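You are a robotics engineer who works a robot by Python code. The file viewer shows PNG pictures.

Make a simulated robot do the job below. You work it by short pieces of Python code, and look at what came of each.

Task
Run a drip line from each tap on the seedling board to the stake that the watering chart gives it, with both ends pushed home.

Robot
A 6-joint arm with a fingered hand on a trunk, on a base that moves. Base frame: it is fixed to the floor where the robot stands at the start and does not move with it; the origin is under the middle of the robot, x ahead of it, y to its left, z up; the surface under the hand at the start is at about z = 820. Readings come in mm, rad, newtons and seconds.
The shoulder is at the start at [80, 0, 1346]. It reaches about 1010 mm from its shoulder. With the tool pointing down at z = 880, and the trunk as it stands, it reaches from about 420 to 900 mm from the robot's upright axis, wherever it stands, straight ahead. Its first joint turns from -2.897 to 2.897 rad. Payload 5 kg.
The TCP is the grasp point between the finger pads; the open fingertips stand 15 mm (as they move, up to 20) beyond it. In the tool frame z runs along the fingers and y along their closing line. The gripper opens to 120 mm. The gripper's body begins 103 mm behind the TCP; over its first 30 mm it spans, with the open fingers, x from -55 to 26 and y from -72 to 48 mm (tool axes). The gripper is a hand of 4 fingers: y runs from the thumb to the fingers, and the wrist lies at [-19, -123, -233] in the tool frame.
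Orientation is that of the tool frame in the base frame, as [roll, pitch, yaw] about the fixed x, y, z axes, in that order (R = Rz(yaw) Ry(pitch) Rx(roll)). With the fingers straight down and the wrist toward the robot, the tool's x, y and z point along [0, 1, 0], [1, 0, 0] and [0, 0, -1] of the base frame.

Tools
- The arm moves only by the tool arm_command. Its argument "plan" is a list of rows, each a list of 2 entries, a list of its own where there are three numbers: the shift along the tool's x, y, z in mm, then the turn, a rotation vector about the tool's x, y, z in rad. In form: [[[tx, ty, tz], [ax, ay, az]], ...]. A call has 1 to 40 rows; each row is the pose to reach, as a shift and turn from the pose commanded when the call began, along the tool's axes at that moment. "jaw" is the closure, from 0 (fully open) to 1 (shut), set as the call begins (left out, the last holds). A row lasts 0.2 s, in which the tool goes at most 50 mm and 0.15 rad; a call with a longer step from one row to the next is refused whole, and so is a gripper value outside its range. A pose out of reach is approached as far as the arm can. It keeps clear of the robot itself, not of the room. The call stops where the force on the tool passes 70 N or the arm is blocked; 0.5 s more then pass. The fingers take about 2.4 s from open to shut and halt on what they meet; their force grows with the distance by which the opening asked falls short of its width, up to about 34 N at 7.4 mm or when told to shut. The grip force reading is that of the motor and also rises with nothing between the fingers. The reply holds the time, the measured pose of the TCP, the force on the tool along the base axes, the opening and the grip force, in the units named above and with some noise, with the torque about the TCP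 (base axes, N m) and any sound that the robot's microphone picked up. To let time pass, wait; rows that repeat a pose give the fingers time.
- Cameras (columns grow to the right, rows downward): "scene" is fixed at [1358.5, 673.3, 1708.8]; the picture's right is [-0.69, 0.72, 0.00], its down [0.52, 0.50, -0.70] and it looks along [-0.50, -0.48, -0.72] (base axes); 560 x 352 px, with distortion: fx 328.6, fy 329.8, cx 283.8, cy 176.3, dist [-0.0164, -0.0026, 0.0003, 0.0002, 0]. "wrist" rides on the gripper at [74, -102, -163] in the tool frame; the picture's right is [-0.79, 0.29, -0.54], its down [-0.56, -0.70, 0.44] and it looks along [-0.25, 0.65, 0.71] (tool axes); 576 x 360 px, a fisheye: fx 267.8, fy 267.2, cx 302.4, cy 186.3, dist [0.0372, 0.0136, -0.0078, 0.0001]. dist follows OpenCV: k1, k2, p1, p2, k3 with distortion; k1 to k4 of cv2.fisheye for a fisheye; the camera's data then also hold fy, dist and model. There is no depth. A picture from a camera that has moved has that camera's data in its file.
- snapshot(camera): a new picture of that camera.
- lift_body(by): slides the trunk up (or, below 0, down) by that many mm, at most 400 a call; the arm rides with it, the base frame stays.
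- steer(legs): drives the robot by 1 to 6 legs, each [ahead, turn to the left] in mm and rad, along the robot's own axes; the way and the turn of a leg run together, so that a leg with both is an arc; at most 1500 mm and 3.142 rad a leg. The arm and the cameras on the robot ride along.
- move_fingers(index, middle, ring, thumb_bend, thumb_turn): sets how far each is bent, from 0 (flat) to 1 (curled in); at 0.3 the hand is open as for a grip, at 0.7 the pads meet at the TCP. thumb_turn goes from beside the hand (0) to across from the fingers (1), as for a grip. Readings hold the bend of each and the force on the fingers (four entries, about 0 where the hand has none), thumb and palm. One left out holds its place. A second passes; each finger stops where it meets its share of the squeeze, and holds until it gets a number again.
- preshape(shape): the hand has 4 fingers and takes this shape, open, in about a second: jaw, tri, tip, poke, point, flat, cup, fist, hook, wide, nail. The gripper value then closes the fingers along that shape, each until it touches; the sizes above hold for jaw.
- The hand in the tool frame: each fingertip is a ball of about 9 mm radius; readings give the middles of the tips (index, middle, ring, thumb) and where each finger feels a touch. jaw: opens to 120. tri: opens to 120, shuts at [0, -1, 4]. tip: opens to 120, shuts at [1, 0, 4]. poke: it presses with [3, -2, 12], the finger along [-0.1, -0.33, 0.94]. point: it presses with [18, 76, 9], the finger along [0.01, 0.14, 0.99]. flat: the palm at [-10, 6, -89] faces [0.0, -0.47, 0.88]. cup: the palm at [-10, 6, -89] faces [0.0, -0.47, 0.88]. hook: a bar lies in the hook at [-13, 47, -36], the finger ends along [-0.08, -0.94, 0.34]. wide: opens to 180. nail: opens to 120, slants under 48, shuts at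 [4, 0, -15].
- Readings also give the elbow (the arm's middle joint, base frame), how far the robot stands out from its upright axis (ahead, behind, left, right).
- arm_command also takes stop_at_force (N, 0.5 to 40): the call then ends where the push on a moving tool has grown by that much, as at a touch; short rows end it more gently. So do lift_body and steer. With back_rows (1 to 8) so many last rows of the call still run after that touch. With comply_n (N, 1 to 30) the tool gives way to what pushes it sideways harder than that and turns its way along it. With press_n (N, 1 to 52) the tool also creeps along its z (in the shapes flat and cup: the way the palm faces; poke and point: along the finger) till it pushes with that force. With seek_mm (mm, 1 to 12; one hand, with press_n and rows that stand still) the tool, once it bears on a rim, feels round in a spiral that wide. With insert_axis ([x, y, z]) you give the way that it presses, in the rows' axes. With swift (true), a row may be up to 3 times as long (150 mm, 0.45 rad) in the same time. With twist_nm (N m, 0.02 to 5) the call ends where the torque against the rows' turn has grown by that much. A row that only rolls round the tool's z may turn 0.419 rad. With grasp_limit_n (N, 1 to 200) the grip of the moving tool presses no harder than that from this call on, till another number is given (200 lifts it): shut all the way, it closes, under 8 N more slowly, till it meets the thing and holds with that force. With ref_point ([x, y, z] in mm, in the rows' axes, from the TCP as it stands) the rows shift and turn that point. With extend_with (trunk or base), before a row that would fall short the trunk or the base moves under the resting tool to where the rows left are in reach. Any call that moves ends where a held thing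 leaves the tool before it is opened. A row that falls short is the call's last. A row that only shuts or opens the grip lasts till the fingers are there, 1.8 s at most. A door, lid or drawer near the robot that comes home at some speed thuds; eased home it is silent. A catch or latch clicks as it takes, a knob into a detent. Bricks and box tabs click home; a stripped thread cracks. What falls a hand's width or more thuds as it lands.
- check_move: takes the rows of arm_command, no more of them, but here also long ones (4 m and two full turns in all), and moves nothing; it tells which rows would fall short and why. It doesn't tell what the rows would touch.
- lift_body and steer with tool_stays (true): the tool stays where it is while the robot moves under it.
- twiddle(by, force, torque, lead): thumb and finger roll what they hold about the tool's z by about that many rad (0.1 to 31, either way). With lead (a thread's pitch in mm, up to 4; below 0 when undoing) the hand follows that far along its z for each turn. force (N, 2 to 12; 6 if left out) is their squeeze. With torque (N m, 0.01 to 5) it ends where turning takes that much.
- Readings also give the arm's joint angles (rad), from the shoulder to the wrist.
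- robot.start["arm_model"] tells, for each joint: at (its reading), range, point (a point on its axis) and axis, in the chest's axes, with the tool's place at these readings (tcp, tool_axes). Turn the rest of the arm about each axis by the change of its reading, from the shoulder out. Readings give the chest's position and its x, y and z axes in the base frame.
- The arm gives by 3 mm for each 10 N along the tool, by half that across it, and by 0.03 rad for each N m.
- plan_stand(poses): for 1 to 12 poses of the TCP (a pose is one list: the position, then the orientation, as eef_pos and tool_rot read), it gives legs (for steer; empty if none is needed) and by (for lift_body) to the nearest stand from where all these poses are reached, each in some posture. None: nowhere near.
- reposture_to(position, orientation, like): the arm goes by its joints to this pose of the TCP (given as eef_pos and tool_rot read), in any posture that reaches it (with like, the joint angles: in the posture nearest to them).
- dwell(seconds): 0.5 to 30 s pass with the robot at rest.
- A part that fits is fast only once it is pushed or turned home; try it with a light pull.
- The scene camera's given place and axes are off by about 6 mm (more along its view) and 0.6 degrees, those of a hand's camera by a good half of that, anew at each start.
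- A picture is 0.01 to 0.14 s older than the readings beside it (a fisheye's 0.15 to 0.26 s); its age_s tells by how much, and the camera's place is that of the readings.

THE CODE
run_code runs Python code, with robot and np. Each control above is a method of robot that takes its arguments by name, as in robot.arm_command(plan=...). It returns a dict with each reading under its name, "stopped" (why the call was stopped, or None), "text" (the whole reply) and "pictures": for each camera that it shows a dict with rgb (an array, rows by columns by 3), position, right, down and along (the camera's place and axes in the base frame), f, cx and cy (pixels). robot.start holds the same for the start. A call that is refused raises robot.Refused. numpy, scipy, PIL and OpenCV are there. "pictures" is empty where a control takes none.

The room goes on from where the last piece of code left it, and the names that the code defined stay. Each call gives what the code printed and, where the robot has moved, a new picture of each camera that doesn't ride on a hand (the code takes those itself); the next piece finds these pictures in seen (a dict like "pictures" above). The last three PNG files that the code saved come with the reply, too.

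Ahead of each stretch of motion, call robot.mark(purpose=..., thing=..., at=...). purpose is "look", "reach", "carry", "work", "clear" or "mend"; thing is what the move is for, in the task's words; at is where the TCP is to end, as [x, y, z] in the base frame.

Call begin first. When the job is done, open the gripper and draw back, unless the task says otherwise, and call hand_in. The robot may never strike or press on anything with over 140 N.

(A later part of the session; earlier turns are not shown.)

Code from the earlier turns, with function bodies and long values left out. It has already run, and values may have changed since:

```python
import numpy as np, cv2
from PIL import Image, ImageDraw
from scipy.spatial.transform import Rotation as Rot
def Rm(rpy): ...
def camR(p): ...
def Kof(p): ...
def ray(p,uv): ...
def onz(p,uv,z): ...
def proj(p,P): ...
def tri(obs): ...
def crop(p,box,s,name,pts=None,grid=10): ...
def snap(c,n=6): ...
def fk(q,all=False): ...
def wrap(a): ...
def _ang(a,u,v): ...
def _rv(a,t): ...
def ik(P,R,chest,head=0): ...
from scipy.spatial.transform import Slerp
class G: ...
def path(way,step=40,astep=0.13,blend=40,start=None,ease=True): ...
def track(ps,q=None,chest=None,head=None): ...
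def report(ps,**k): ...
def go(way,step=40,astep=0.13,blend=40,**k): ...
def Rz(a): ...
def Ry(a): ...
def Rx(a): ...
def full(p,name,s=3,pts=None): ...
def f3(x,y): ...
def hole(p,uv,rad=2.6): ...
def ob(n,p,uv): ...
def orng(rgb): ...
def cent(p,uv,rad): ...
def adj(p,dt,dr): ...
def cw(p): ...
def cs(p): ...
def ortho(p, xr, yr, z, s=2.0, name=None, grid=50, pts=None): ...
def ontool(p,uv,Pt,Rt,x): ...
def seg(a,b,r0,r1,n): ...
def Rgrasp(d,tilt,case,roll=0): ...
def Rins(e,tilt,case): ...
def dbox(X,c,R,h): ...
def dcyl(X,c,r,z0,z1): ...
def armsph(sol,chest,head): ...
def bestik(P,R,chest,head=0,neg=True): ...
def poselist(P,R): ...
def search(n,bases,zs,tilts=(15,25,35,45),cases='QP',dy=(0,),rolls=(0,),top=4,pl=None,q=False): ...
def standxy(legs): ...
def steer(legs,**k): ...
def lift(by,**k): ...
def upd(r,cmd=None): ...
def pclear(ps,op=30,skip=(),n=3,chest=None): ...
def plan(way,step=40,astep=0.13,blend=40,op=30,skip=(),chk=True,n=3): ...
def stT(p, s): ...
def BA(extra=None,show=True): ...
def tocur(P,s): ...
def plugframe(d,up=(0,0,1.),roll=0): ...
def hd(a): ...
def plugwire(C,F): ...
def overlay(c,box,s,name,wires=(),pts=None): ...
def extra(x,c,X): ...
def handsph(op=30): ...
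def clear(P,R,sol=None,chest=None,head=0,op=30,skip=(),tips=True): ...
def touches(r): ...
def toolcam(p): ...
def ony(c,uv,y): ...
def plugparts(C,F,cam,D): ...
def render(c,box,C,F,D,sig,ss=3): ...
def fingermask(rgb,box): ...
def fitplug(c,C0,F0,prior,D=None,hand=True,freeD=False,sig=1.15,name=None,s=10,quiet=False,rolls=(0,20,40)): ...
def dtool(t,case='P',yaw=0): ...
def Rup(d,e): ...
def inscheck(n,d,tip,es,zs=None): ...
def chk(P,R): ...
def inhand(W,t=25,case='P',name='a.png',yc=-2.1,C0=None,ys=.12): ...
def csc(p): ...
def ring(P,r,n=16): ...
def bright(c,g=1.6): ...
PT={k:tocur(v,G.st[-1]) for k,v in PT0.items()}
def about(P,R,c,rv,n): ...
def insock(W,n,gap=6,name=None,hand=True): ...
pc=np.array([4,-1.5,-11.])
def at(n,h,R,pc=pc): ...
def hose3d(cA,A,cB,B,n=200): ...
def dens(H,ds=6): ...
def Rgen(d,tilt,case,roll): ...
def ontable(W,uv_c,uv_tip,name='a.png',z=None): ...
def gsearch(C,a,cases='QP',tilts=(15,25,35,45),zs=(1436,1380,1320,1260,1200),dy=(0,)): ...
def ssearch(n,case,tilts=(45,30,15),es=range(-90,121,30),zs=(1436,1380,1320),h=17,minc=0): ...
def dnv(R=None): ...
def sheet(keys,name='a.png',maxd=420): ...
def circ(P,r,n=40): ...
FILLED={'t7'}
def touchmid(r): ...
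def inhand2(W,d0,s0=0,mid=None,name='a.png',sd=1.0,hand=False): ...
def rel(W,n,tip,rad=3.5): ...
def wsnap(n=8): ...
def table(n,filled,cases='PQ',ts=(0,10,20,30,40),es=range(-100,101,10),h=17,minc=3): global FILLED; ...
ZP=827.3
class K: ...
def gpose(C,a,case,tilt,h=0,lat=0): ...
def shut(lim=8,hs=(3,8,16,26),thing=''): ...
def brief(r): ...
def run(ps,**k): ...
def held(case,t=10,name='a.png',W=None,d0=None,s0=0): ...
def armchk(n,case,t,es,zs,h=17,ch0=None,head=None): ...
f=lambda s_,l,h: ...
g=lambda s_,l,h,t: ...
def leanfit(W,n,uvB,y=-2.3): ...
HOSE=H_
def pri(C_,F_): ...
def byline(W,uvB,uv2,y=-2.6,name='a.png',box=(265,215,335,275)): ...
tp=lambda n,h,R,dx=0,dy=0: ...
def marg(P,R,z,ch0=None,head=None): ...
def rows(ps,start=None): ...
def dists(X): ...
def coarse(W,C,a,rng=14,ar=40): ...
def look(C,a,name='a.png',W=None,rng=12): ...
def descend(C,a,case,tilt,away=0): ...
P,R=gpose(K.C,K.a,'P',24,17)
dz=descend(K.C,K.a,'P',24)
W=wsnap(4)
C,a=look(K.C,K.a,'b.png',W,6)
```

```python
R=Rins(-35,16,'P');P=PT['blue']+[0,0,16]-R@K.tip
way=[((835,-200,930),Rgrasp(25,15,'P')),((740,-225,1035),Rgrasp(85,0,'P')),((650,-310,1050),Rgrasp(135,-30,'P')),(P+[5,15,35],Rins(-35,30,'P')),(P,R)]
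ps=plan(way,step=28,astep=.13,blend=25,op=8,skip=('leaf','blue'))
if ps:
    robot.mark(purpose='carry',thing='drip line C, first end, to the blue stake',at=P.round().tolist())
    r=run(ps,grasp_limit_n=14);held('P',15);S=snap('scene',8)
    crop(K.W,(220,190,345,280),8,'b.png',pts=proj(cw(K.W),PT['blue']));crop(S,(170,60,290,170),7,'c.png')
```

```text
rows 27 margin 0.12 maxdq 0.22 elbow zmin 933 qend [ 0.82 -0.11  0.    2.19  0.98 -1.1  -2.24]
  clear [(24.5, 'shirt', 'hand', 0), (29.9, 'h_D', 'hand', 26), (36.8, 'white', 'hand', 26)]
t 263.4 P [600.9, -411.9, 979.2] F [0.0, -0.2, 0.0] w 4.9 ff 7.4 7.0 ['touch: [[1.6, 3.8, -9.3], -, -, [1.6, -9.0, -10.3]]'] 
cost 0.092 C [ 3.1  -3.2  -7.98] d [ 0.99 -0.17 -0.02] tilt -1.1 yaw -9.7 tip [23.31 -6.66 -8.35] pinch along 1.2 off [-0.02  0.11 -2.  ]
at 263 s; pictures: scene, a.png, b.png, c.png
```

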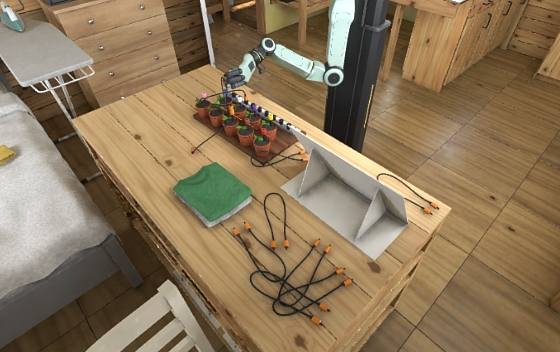

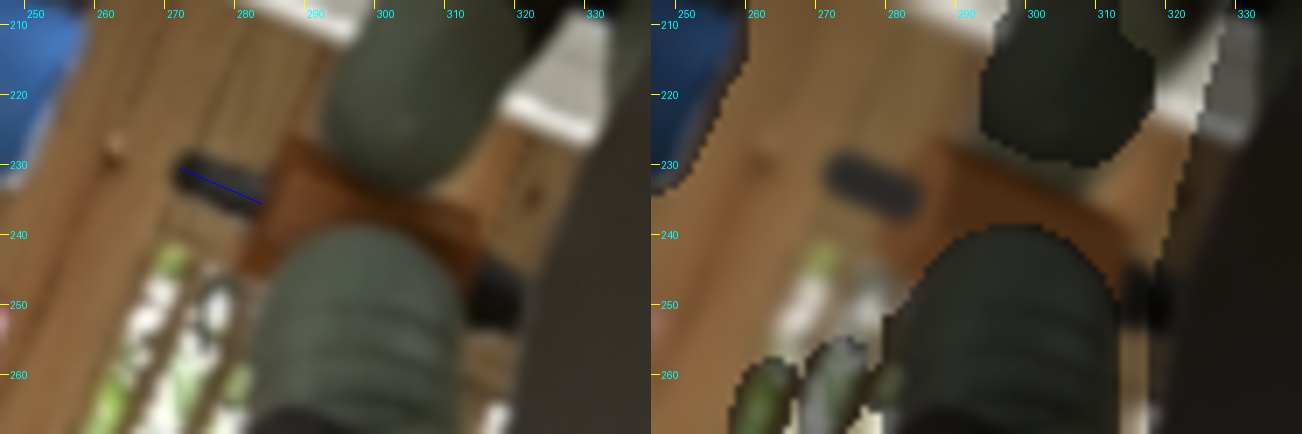

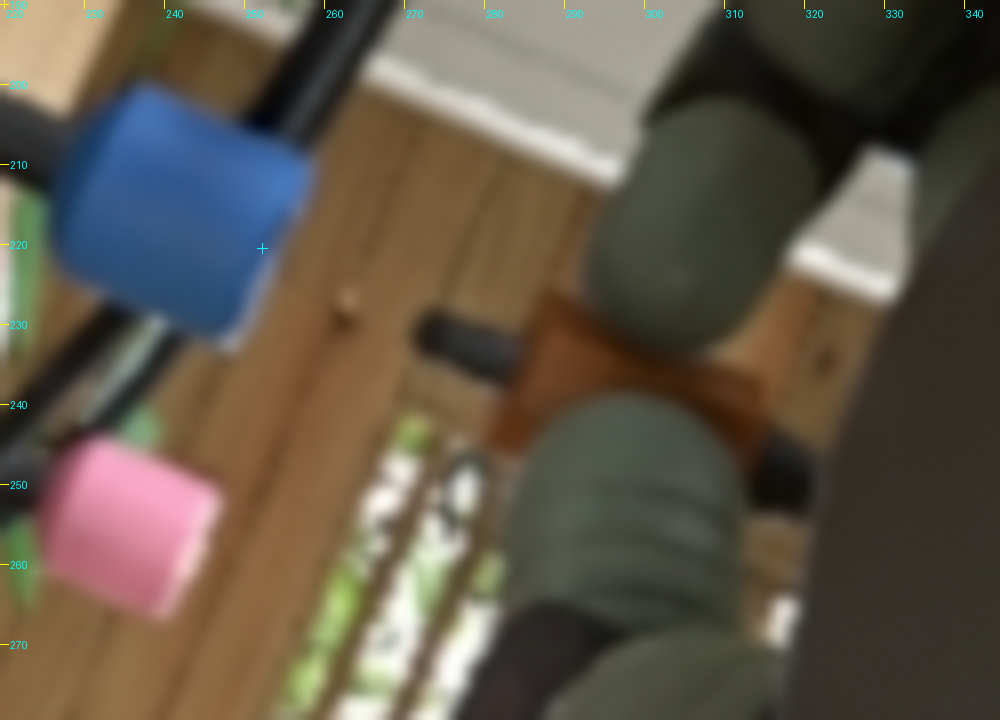

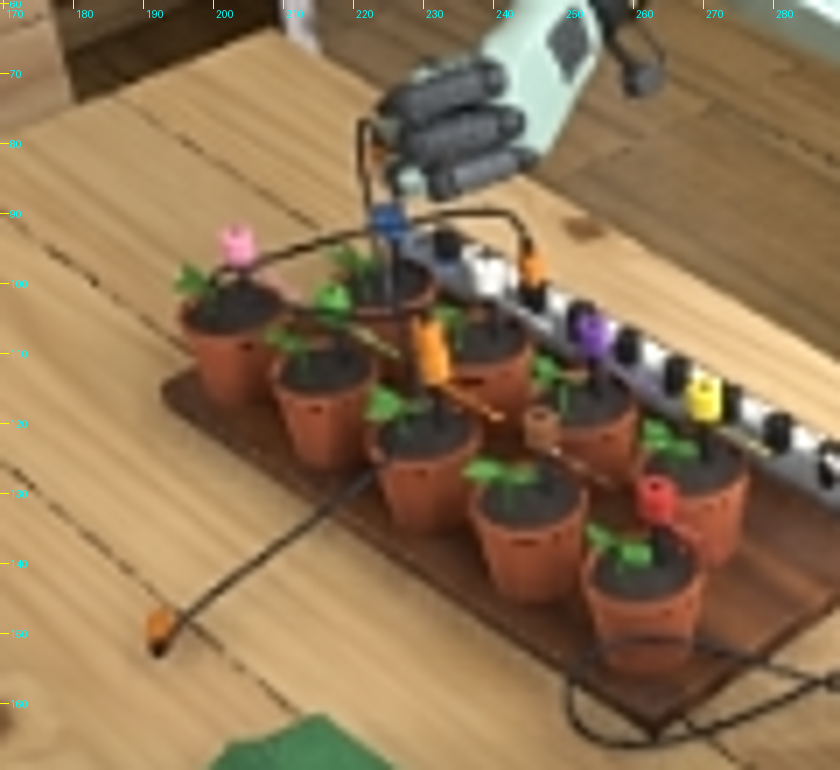

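```python
W=K.W=wsnap(16);S=snap('scene',24)
H1=(np.array([2.6,-3.2,-8.1]),np.array([.92,.0,.39]));H2=(K.Ch,K.d)
ims=[]
for C_,d_ in (H1,H2):
    a=overlay(toolcam(bright(W,2.0)),(265,218,325,260),12,None,[plugwire(C_,plugframe(d_,up=(0,1.,0)))])
    b=overlay(csc(bright(S,1.4)),(216,74,236,94),25,None,[plugwire(W['P']+W['R']@C_,plugframe(W['R']@d_,up=(0,1.,0))),circ(PT['blue'],10,20)]);ims.append((a,b))
a0=crop(bright(W,2.0),(265,218,325,260),12,None);b0=crop(bright(S,1.4),(216,74,236,94),25,None)
im=Image.new('RGB',(1230,1515))
for i,(a,b) in enumerate([(a0,b0)]+ims): im.paste(a,(0,505*i));im.paste(b,(725,505*i))
im.save('a.png')
```

```text
at 263 s; pictures: a.png
```

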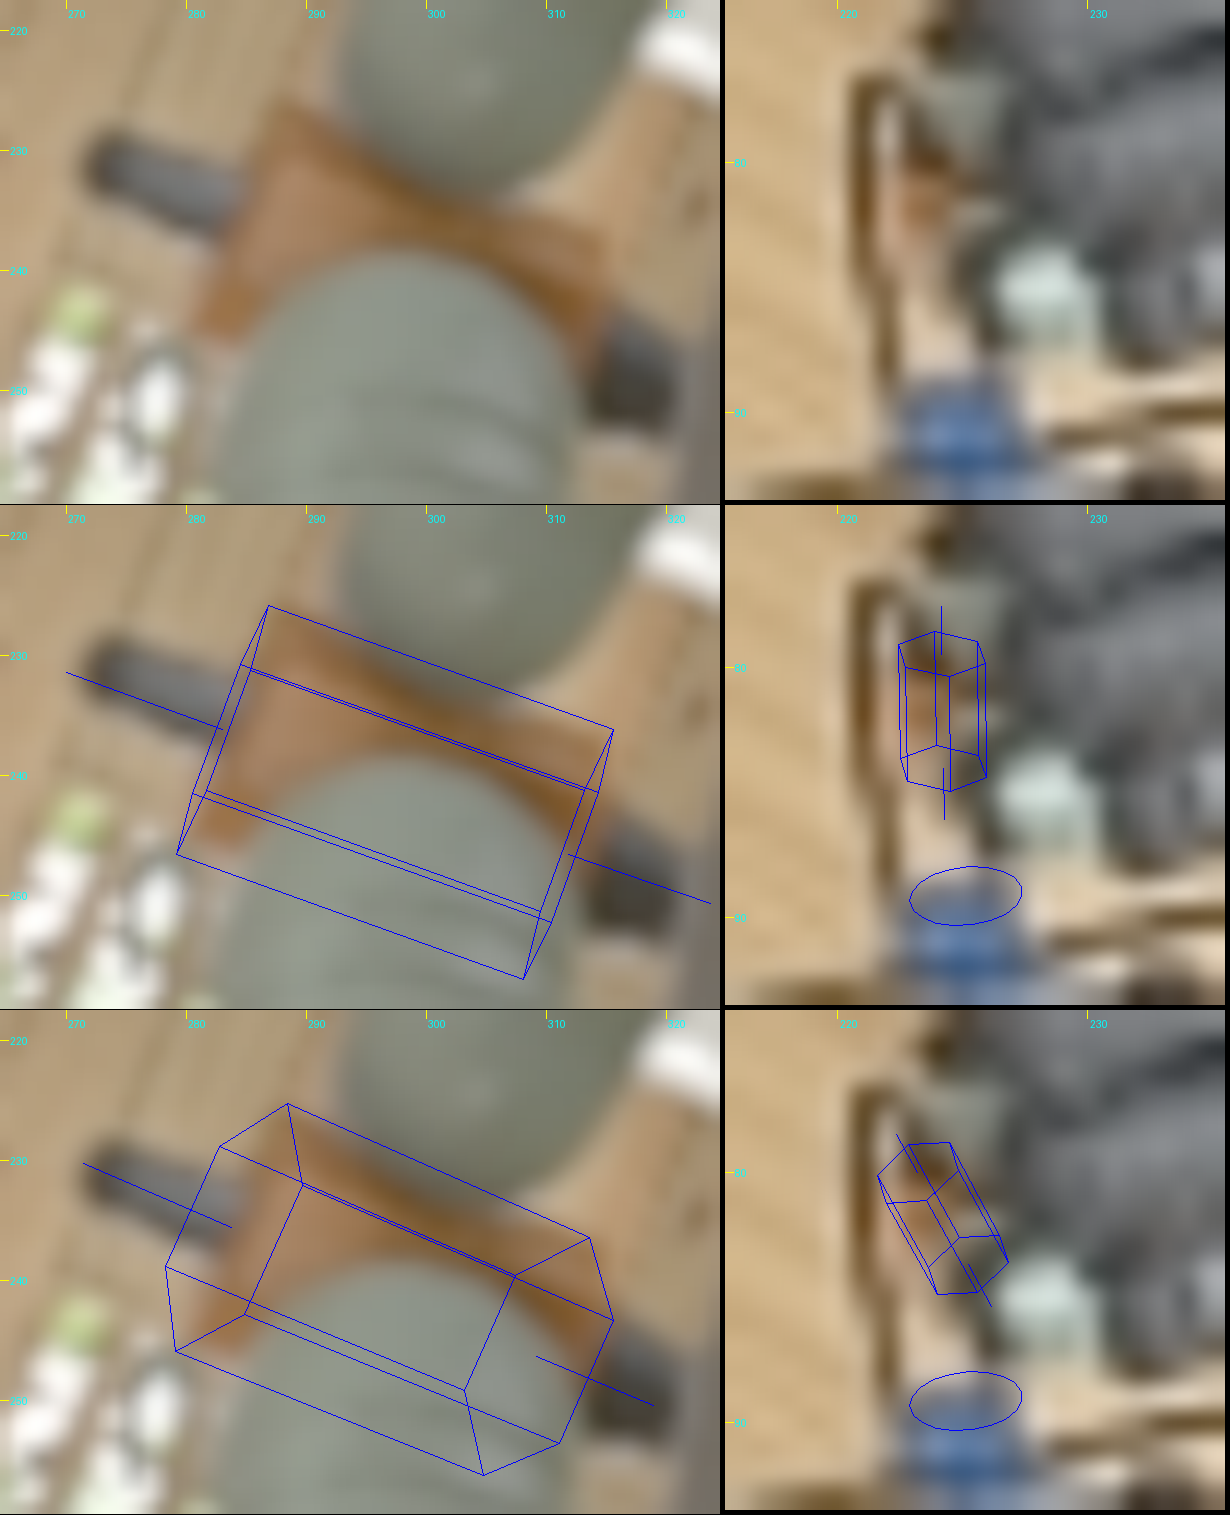

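```python
def onray(c,uv,X): o=np.array(c['position']);d=ray(c,uv);return o+d*((X-o)@d)
def relP(W,n,uvH,uvT,ytip=-3.8):
    c=cw(W);Hh=onray(c,uvH,PT[n]);tip=ony(toolcam(W),uvT,ytip);T=W['P']+W['R']@tip
    print('tip tool',tip.round(1),'hole-PT',(Hh-PT[n]).round(1),'tip-hole',(T-Hh).round(1),'view',ray(c,uvH).round(2));return Hh,T,tip
Hh,T,K.tip=relP(W,'blue',(253.8,221.7),(271.2,231.2))
robot.mark(purpose='work',thing='push the plug into the blue stake',at=(G.P+Hh-T-[0,0,3]).round().tolist())
D_=Hh-T+[0,0,2.5];P0=G.cP.copy();R=G.cR
r=run([(P0+D_*t,R) for t in(.35,.75,1,1)])
W=wsnap(8);S=snap('scene',24);print((W['P']+W['R']@K.tip-Hh).round(1))
a=crop(bright(W,2.0),(245,205,325,260),11,None);b=crop(bright(S,1.4),(216,76,236,96),30,None,pts=proj(csc(S),PT['blue']))
def side(*ims,name='a.png'):
    im=Image.new('RGB',(sum(i.width for i in ims),max(i.height for i in ims)));x=0
    for i in ims: im.paste(i,(x,0));x+=i.width
    im.save(name)
side(a,b)
```

```text
tip tool [21.9 -3.8 -2. ] hole-PT [ 0.1 -0.3  1.3] tip-hole [-1.3 -1.  14.2] view [ 0.99 -0.09 -0.07]
t 264.3 P [603.3, -409.9, 969.5] F [0.5, 0.3, -0.6] w 4.9 ff 6.6 6.7 ['touch: [[3.5, 4.5, -10.3], -, -, [3.0, -9.3, -8.8]]'] 
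[-0.4 -0.5  3.7]
at 264 s; pictures: scene, a.png
```

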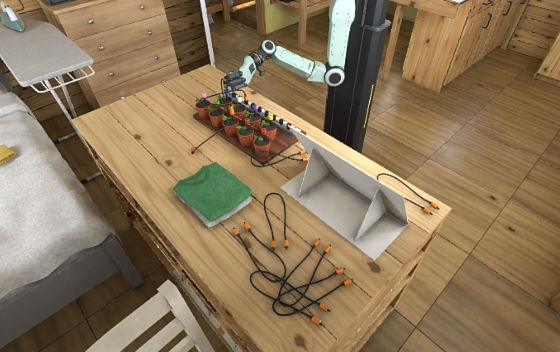

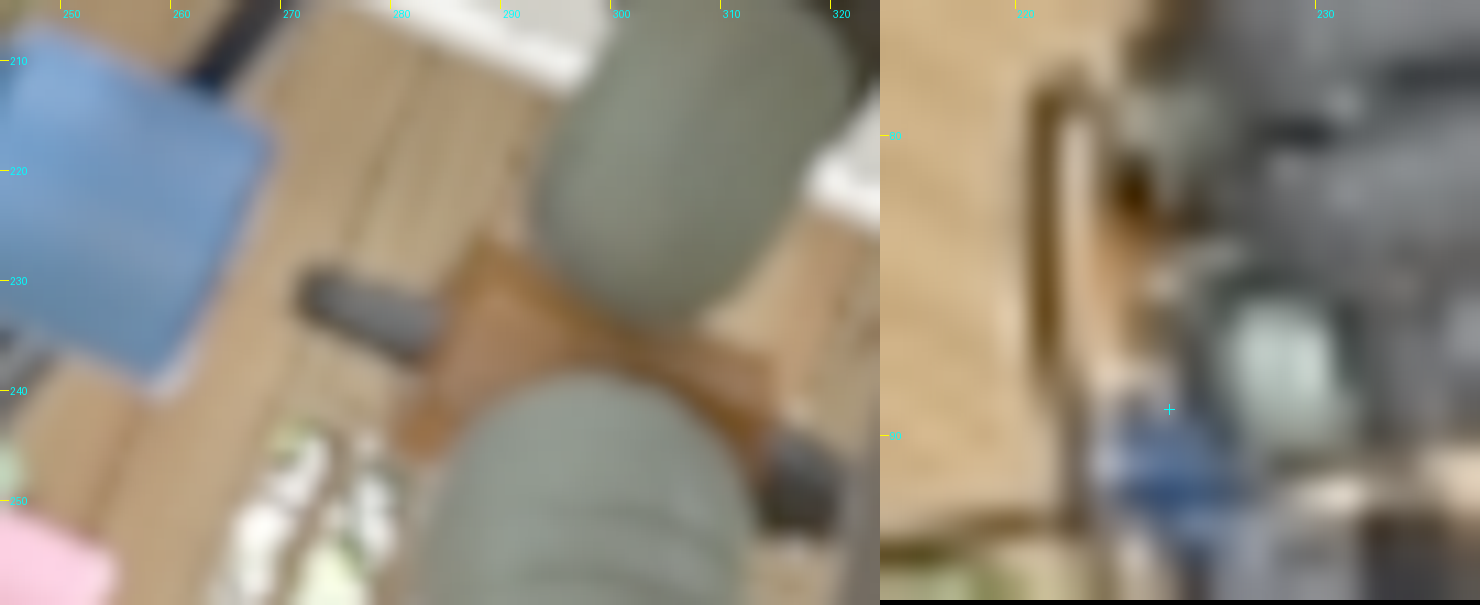

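```python
P0=G.cP+[1.0,0,0];R=G.cR
r=run([(P0-[0,0,z],R) for z in(2,4,5.5,7,8.5,10,11.5,13)],stop_at_force=6)
W=wsnap(8);S=snap('scene',16);print((W['P']+W['R']@K.tip-Hh).round(1))
side(crop(bright(W,2.0),(245,205,325,260),11,None),crop(bright(S,1.4),(216,76,236,96),30,None,pts=proj(csc(S),PT['blue'])))
```

```text
t 266.4 P [603.1, -411.2, 960.0] F [-1.5, -2.9, 1.9] w 4.3 ff 11.3 14.0 ['touch: [[1.9, 4.0, -8.6], -, -, [5.8, -9.8, -8.1]]'] stopped in row 8: the force on the tool changed by as much as was aske
[ 0.8 -1.  -3.8]
at 266 s; pictures: scene, a.png
```

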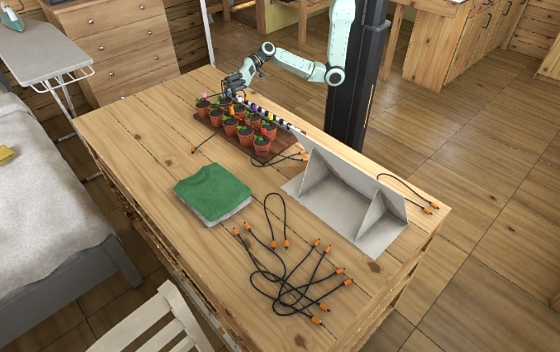

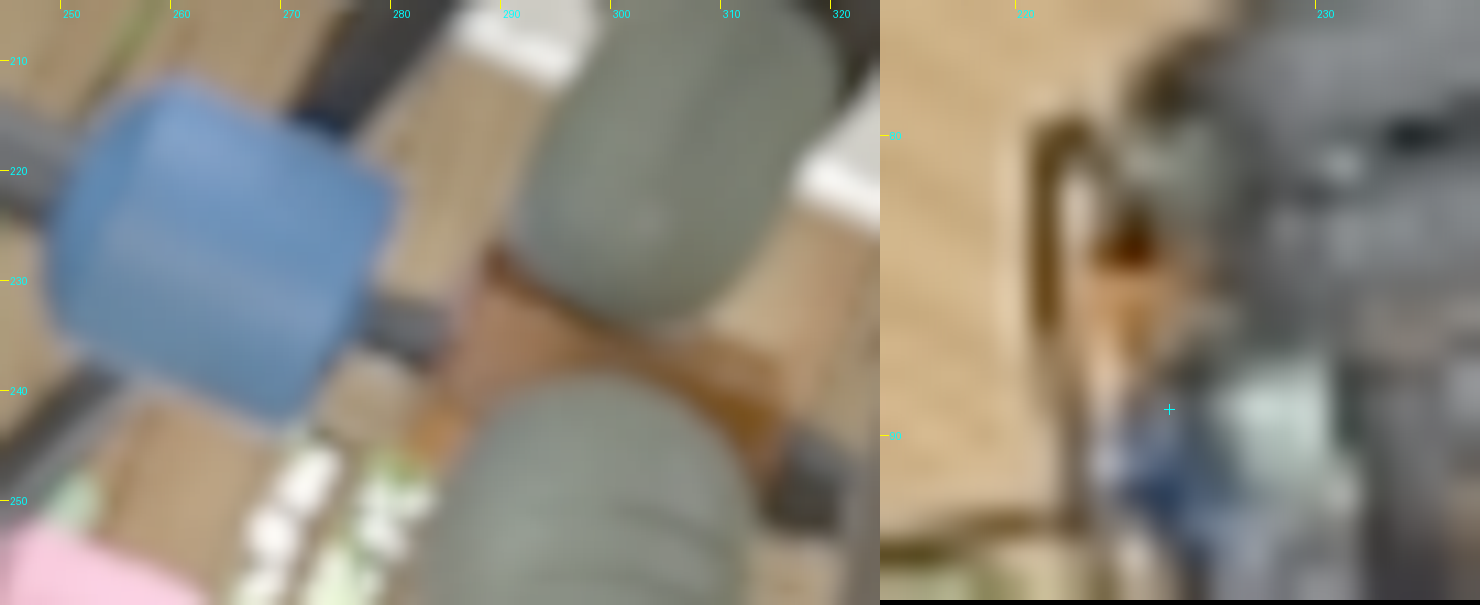

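```python
P0=G.cP+[-.5,-.9,0];R=G.cR
r=run([(P0,R)]*4,press_n=7,insert_axis=dnv())
W=wsnap(5);a=crop(bright(W,2.0),(245,205,325,260),9,None)
r=run([(G.P+[0,0,0],R)]*2,jaw=1-20/120)
W=wsnap(5);side(a,crop(bright(W,2.0),(245,205,325,260),9,None))
```

```text
t 267.3 P [603.0, -411.3, 959.5] F [1.3, -0.6, 7.8] w 4.3 ff 12.2 13.1 ['mean force: [0.17, -0.75, 5.98]', 'touch: [[3.2, 4.0, -9.2], -, -, [5.1, -10.3, -8.2]]'] 
t 268.2 P [602.4, -409.5, 961.4] F [0.5, 0.5, -0.6] w 7.0 ff 0.2 0.0 []
at 268 s; pictures: scene, a.png
```

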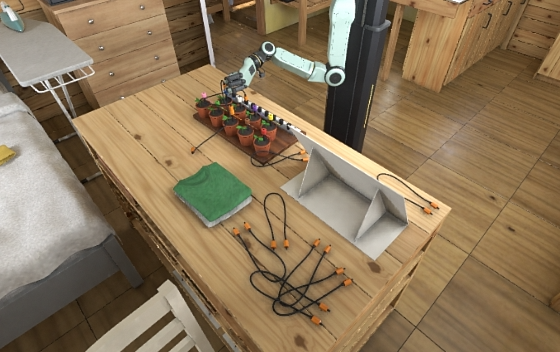

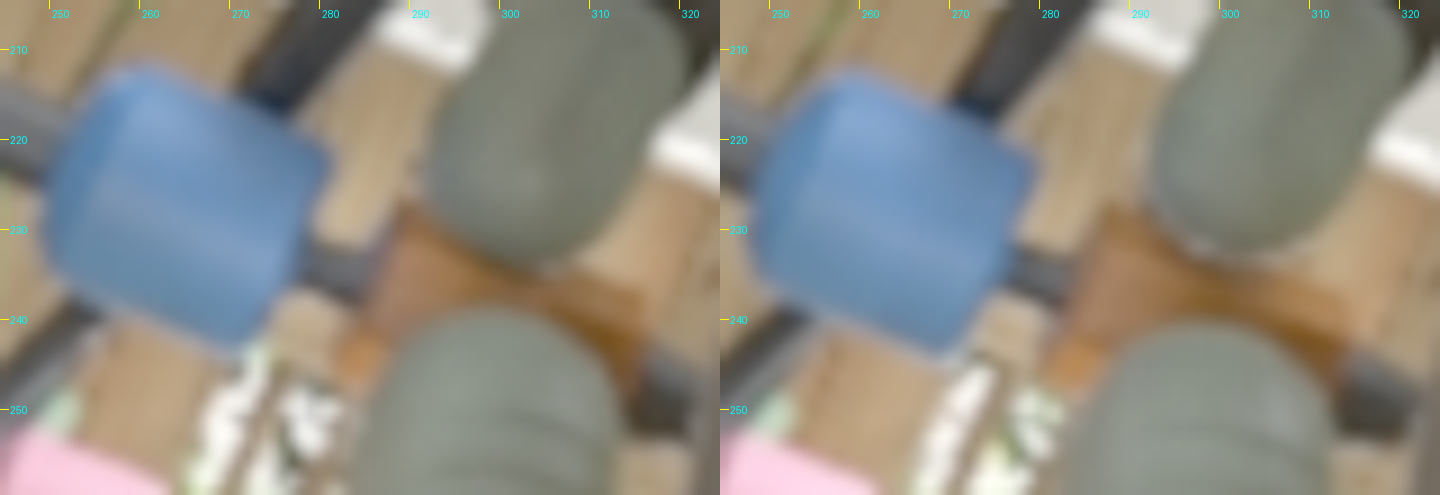

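```python
def tocollar(n,e,case='P',pitch=62,Hh=None,wait=3,op=20):
    Hh=PT[n] if Hh is None else Hh;Rp=Rins(e,pitch,case);c0=G.cP+G.cR@pc;c1=Hh+[0,0,34]
    sl=Slerp([0,1],Rot.from_matrix([G.cR,Rp]));ang=Rot.from_matrix(G.cR.T@Rp).magnitude();N=max(3,int(np.ceil(ang/.14)))
    ps=[(G.cP,G.cR)]*wait
    for t in np.arange(1,N+1)/N:
        R=sl(t).as_matrix();ps.append((c0+(c1-c0)*t-R@pc,R))
    ps.append(ps[-1]);ok=report(ps);pclear(ps,op,('leaf',n));assert ok
    run(ps,jaw=1-op/120);W=wsnap(6);K.W=W;e_=W['P']+W['R']@pc-Hh;print('pc-hole',e_.round(1))
    overlay(cw(bright(W,1.4)),(245,200,335,275),8,'a.png',[plugwire(Hh+[0,0,17.2],plugframe([0,0,-1.],up=(1,0,0)))]);return e_
e_=tocollar('blue',-35,Hh=Hh)
```

```text
rows 10 margin 0.13 maxdq 0.20 elbow zmin 932 qend [ 0.76  0.34  0.    2.03  0.75 -1.88 -1.46]
  clear [(11.9, 'h_D', 'hand', 0), (18.3, 'white', 'hand', 0), (43.9, 'labels', 'hand', 0)]
t 270.6 P [602.1, -412.4, 972.0] F [1.1, 0.4, 0.1] w 21.4 ff 0.0 0.0 [] 
pc-hole [-1.5  0.1 35.8]
at 271 s; pictures: scene, a.png
```

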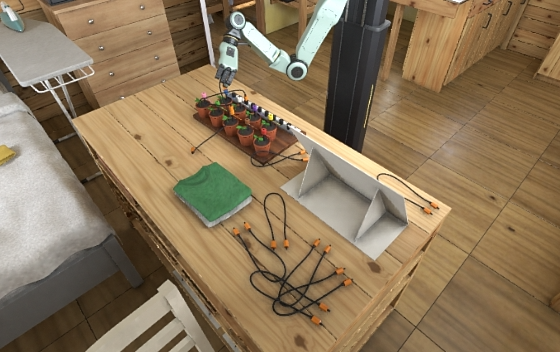

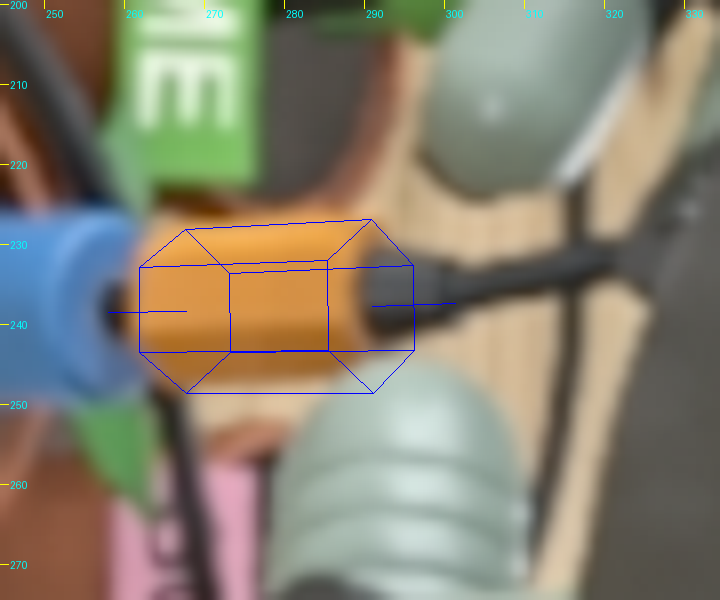

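```python
def pushhome(n,corr,Hh=None,F=28):
    Hh=PT[n] if Hh is None else Hh;P=G.cP+corr;R=G.cR
    run([(P,R)]*2,jaw=1,grasp_limit_n=30)
    r=run([(P,R)]*10,press_n=F,insert_axis=dnv());W=wsnap(6);K.W=W
    print('pc-hole',(W['P']+W['R']@pc-Hh).round(1),'SNAP' if 'snap' in r['text'] else 'no sound')
    crop(bright(W,1.4),(245,200,335,275),8,'a.png');return r
r=pushhome('blue',np.array([1.2,0.4,-1.5]),Hh)
```

```text
t 271.4 P [603.8, -410.8, 971.7] F [0.3, 0.9, -0.2] w 4.9 ff 1.5 0.0 ['touch: [[8.2, 4.2, -5.0], -, -, -]'] 
t 273.5 P [600.0, -409.3, 963.0] F [-4.0, 3.6, 26.8] w 7.2 ff 17.0 16.6 ['mean force: [-2.24, 2.63, 19.97]', 'touch: [[6.1, 1.7, -8.6], -, -, [4.0, -8.3, -9.2]]', 'heard: snap'] 
pc-hole [-1.3  4.4 25.6] SNAP
at 274 s; pictures: scene, a.png
```

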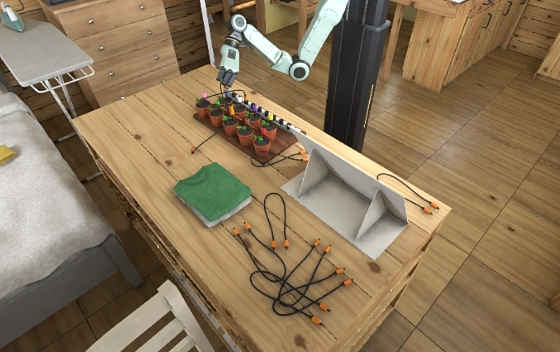

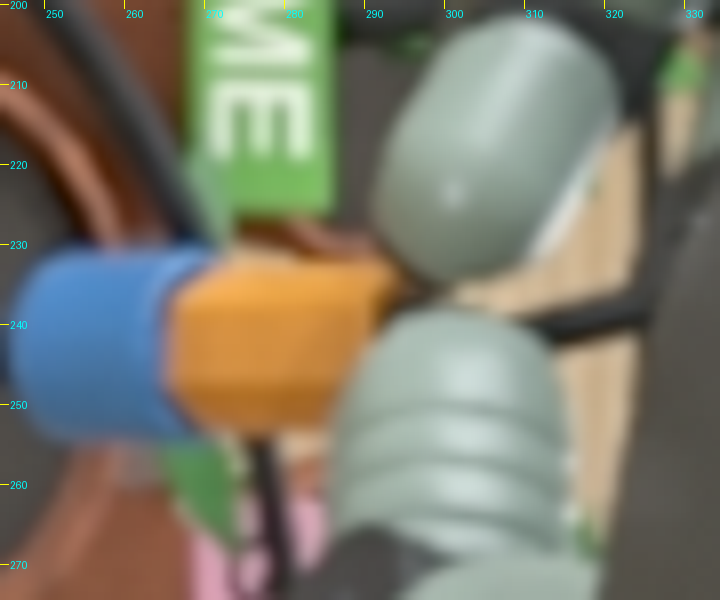

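```python
def release(n,e,thing,back=35,up=70,op=24):
    FILLED.add(n);R=G.cR;P=G.P.copy();b=-hd(e)
    robot.mark(purpose='clear',thing=thing,at=(P+b*back+[0,0,up]).round().tolist())
    ps=[(P+[0,0,z],R) for z in(-3,1,3,4)]+[(P+b*back*u+[0,0,z],R) for u,z in((.15,8),(.5,16),(.85,up*.5),(1,up*.8),(1,up))]
    assert report(ps);return run(ps,jaw=1-op/120)
release('blue',-35,'drip line C',back=30,up=45)
S=snap('scene',16);W=wsnap(8)
crop(S,(170,60,290,170),10,'a.png');ortho(csc(S),(740,960),(-420,-200),ZP,4,'b.png',20);full(W,'c.png',2)
```

```text
rows 9 margin 0.03 maxdq 0.04 elbow zmin 966 qend [ 0.77  0.34  0.    2.17  0.79 -1.98 -1.36]
t 275.7 P [579.6, -391.5, 1004.9] F [0.0, 0.4, 0.2] w 24.2 ff 0.0 0.1 []
at 276 s; pictures: scene, a.png, b.png, c.png
```

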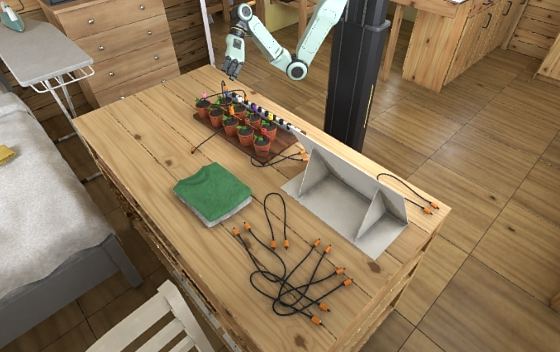

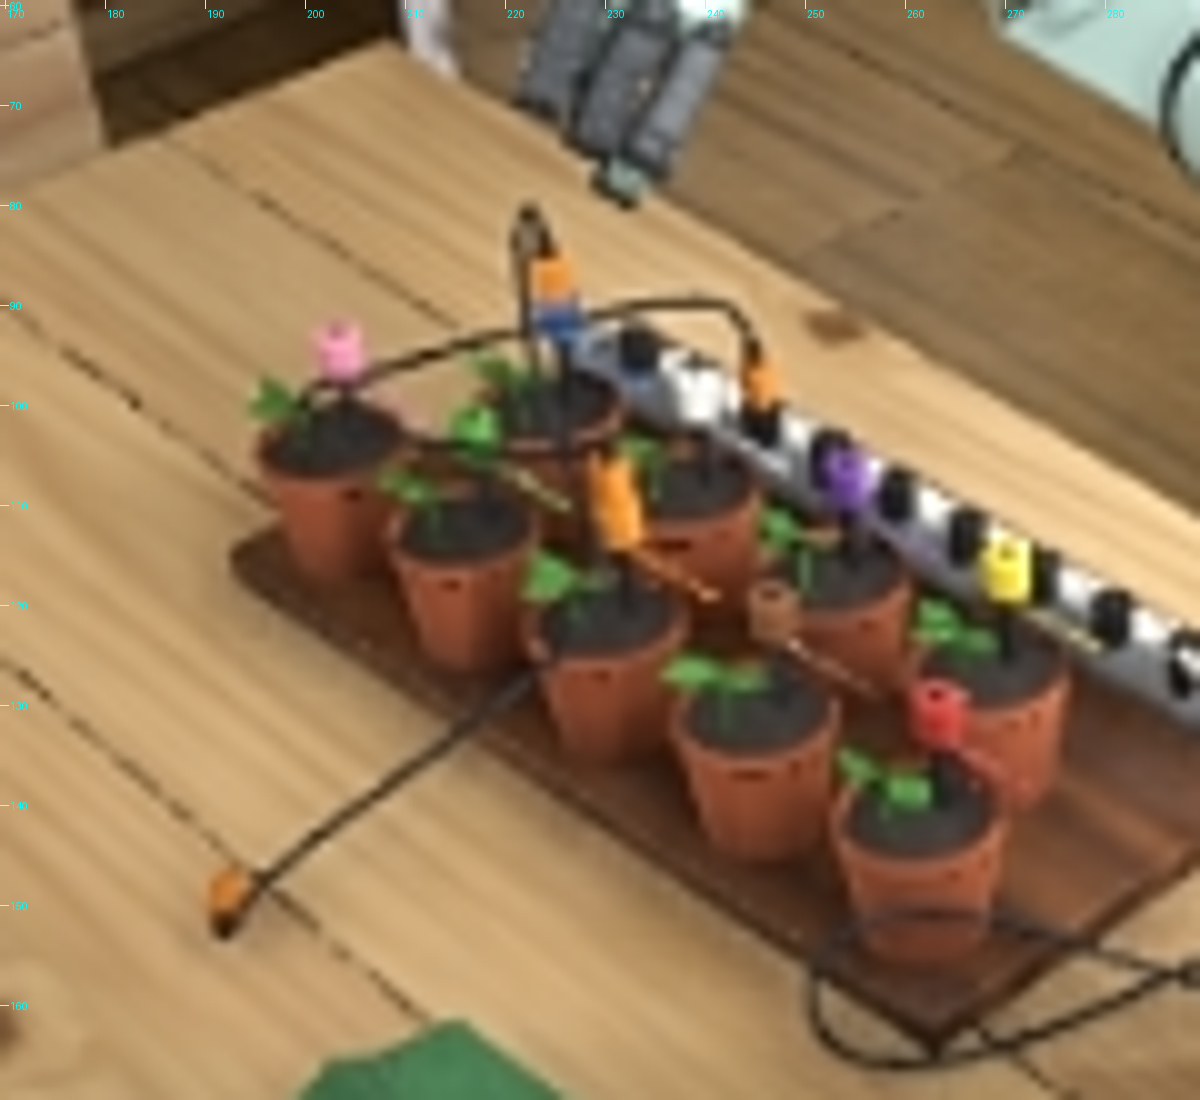

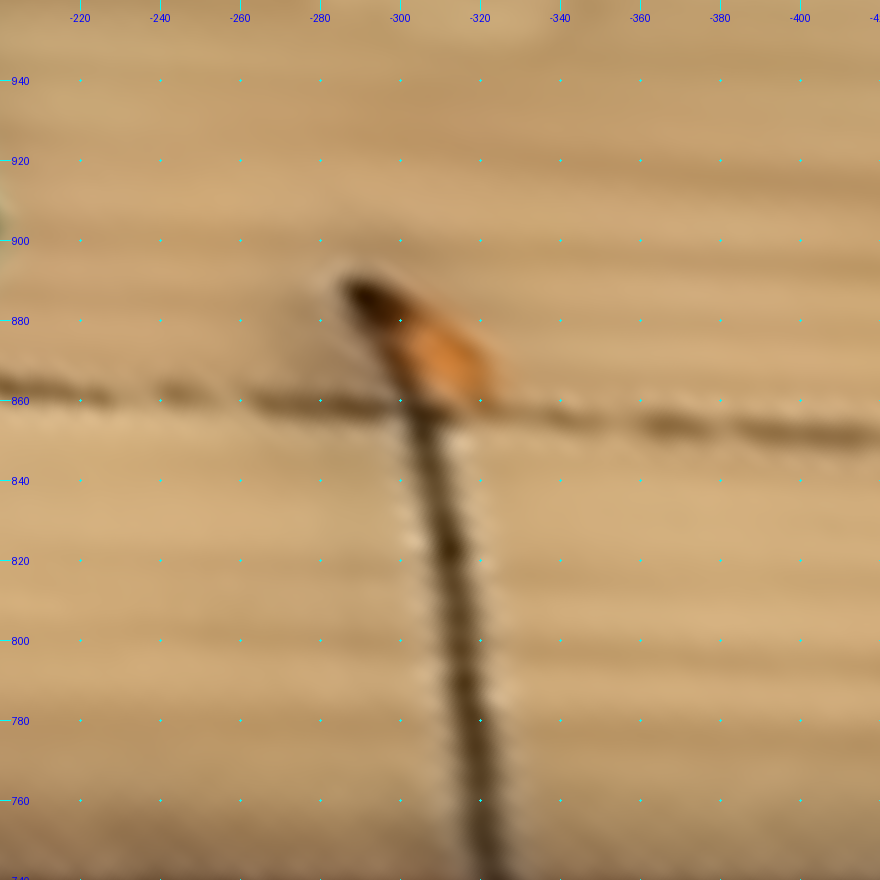

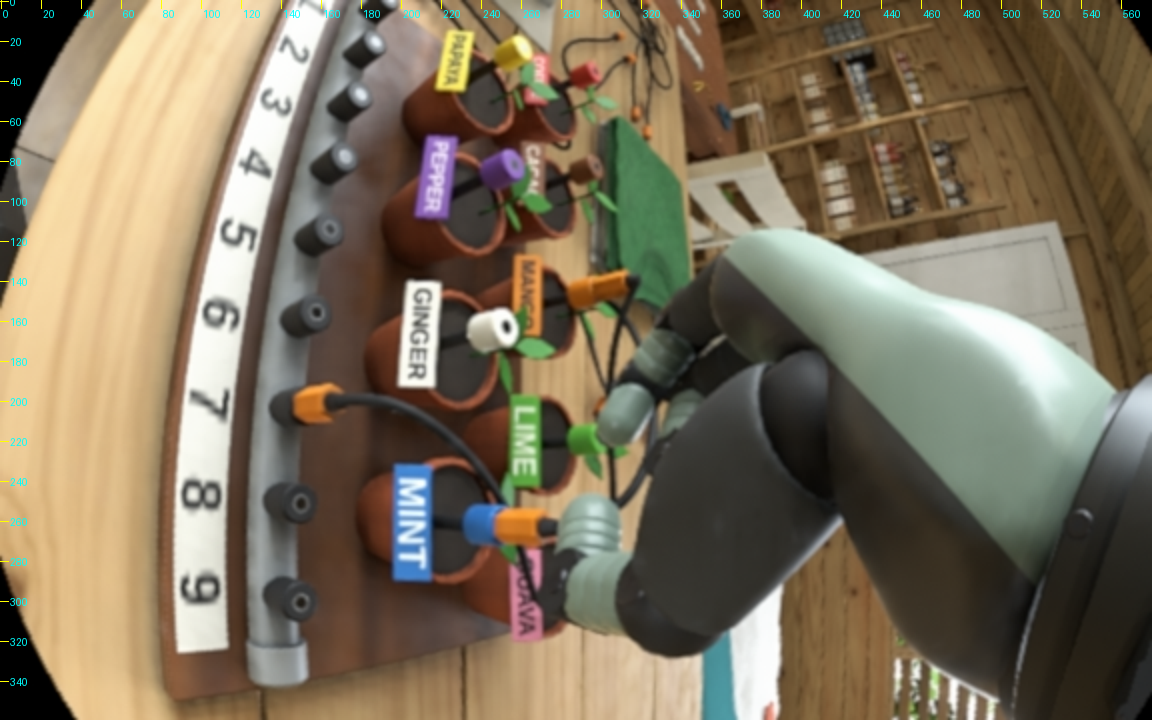

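```python
HOSE['C']=dens(np.array([[594,-409,975.],[600,-403,1000],[625,-378,1010],[665,-340,975],[700,-322,920],[750,-322,860],[800,-315,828],[886,-291,824]]))
K.C,K.a=np.array([872,-309,ZP]),232
for t in (0,5,10,15): print(t,marg(*gpose(K.C,240,'Q',t,5,8),1340))
P,R=gpose(K.C,240,'Q',6,26,8)
sl=Slerp([0,1],Rot.from_matrix([G.cR,R]))
ps=plan([((590,-375,1060),Rins(-20,45,'P')),((740,-320,1060),Rgrasp(262,-12,'Q')),(P+[-15,0,90],Rgrasp(245,0,'Q')),(P,R)],step=36,astep=.14,blend=30,op=27,skip=('leaf',))
if ps:
    robot.mark(purpose='reach',thing='drip line C, second end',at=gpose(K.C,240,'Q',6)[0].round().tolist())
    run(ps,jaw=1-27/120); K.C,K.a=look(K.C,K.a,'b.png');crop(K.W,(200,170,360,300),6,'a.png')
```

```text
0 0.78
5 0.74
10 0.68
15 0.61
rows 23 margin 0.03 maxdq 0.14 elbow zmin 969 qend [ 0.16  0.73  0.    0.99 -0.34 -1.16  0.39]
  clear [(19.7, 'h_C', 'hand', 22), (44.3, 'table', 'hand', 22), (52.3, 'blue', 'hand', 0)]
resync [ 1.7 -0.  -4.9]
t 280.7 P [879.6, -318.4, 837.4] F [0.0, 0.7, 0.5] w 26.7 ff 0.0 0.1 [] 
cost 0.199 [ 871.23 -303.54  827.35] heading -159.8 slope -0.04
at 281 s; pictures: scene, b.png, a.png
```

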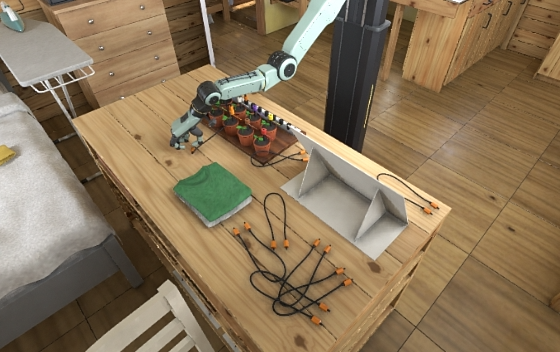

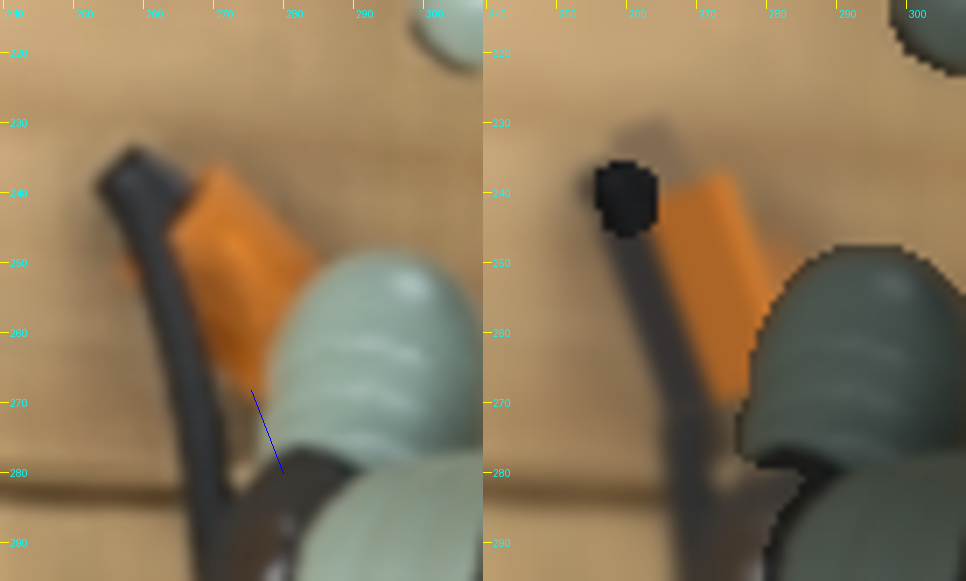

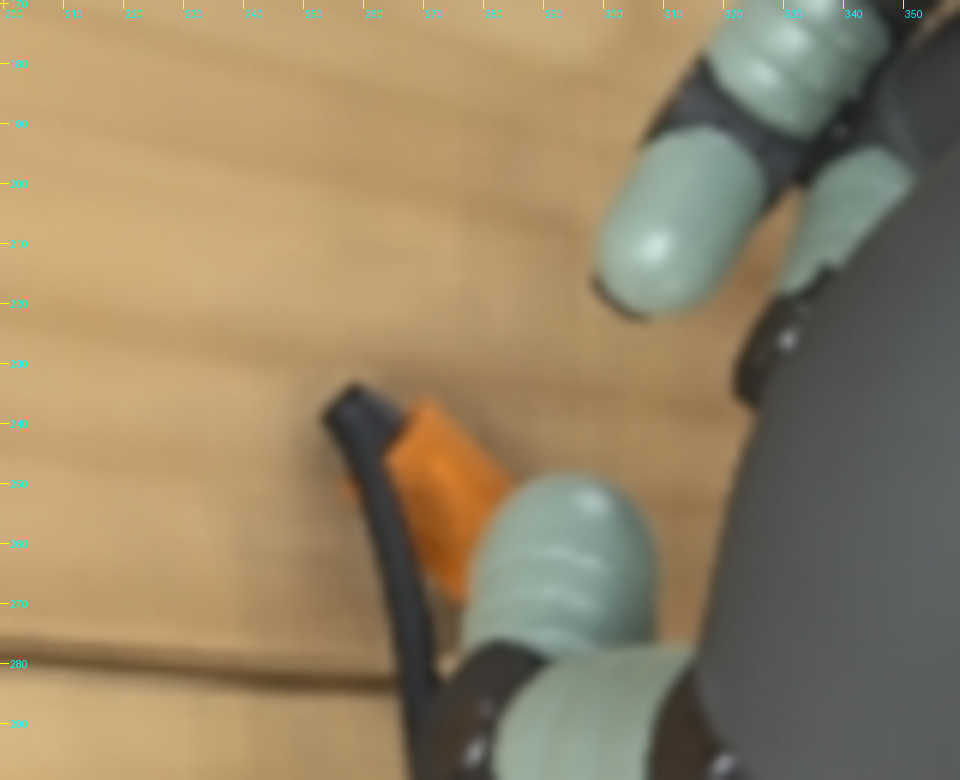

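```python
c=cw(K.W);J=onz(c,(257.3,237.5),ZP);Cc=onz(c,(273,253.5),ZP);h0=np.degrees(np.arctan2(*(Cc-J)[1::-1]))%360;print(J,Cc,h0,np.linalg.norm(Cc-J),onz(c,(270,295),824))
f=lambda a,h,t,l=7:gpose(J+23*hd(a),a,'Q',t,h,l)
seq=[f(h0+6,19,6,3),f(h0+3,14,6,3),f(h0+2,10,6,4)]+[f(a,9.5,6+(a-h0)/6) for a in np.arange(h0+8,312,7)]
seq+=[f(312,10,22,2),f(312,11,24,0)]
assert report(seq);pclear(seq,27,('leaf','h_C'))
robot.mark(purpose='reach',thing='drip line C, second end: swing it out from its hose',at=seq[-1][0].round().tolist())
r=run(seq,stop_at_force=5)
K.C,K.a=look(J+19*hd(305),305,'b.png');crop(K.W,(220,170,360,300),6,'a.png')
```

```text
[ 883.46 -293.57  827.3 ] [ 871.99 -306.06  827.3 ] 227.44451641042437 16.955309268272046 [ 841.65 -302.45  824.  ]
rows 16 margin 0.74 maxdq 0.17 elbow zmin 1063 qend [ 0.3   0.76  0.    0.85  0.42 -0.98 -1.28]
  clear [(22.6, 'h_D', 'cam', 15), (23.2, 'orange', 'cam', 15), (27.2, 'table', 'hand', 13)]
t 284.5 P [904.5, -317.4, 831.5] F [0.0, -0.3, 0.0] w 26.7 ff 0.1 0.0 [] 
cost 0.105 [ 890.92 -316.01  827.31] heading -59.5 slope 0.07
at 284 s; pictures: scene, b.png, a.png
```

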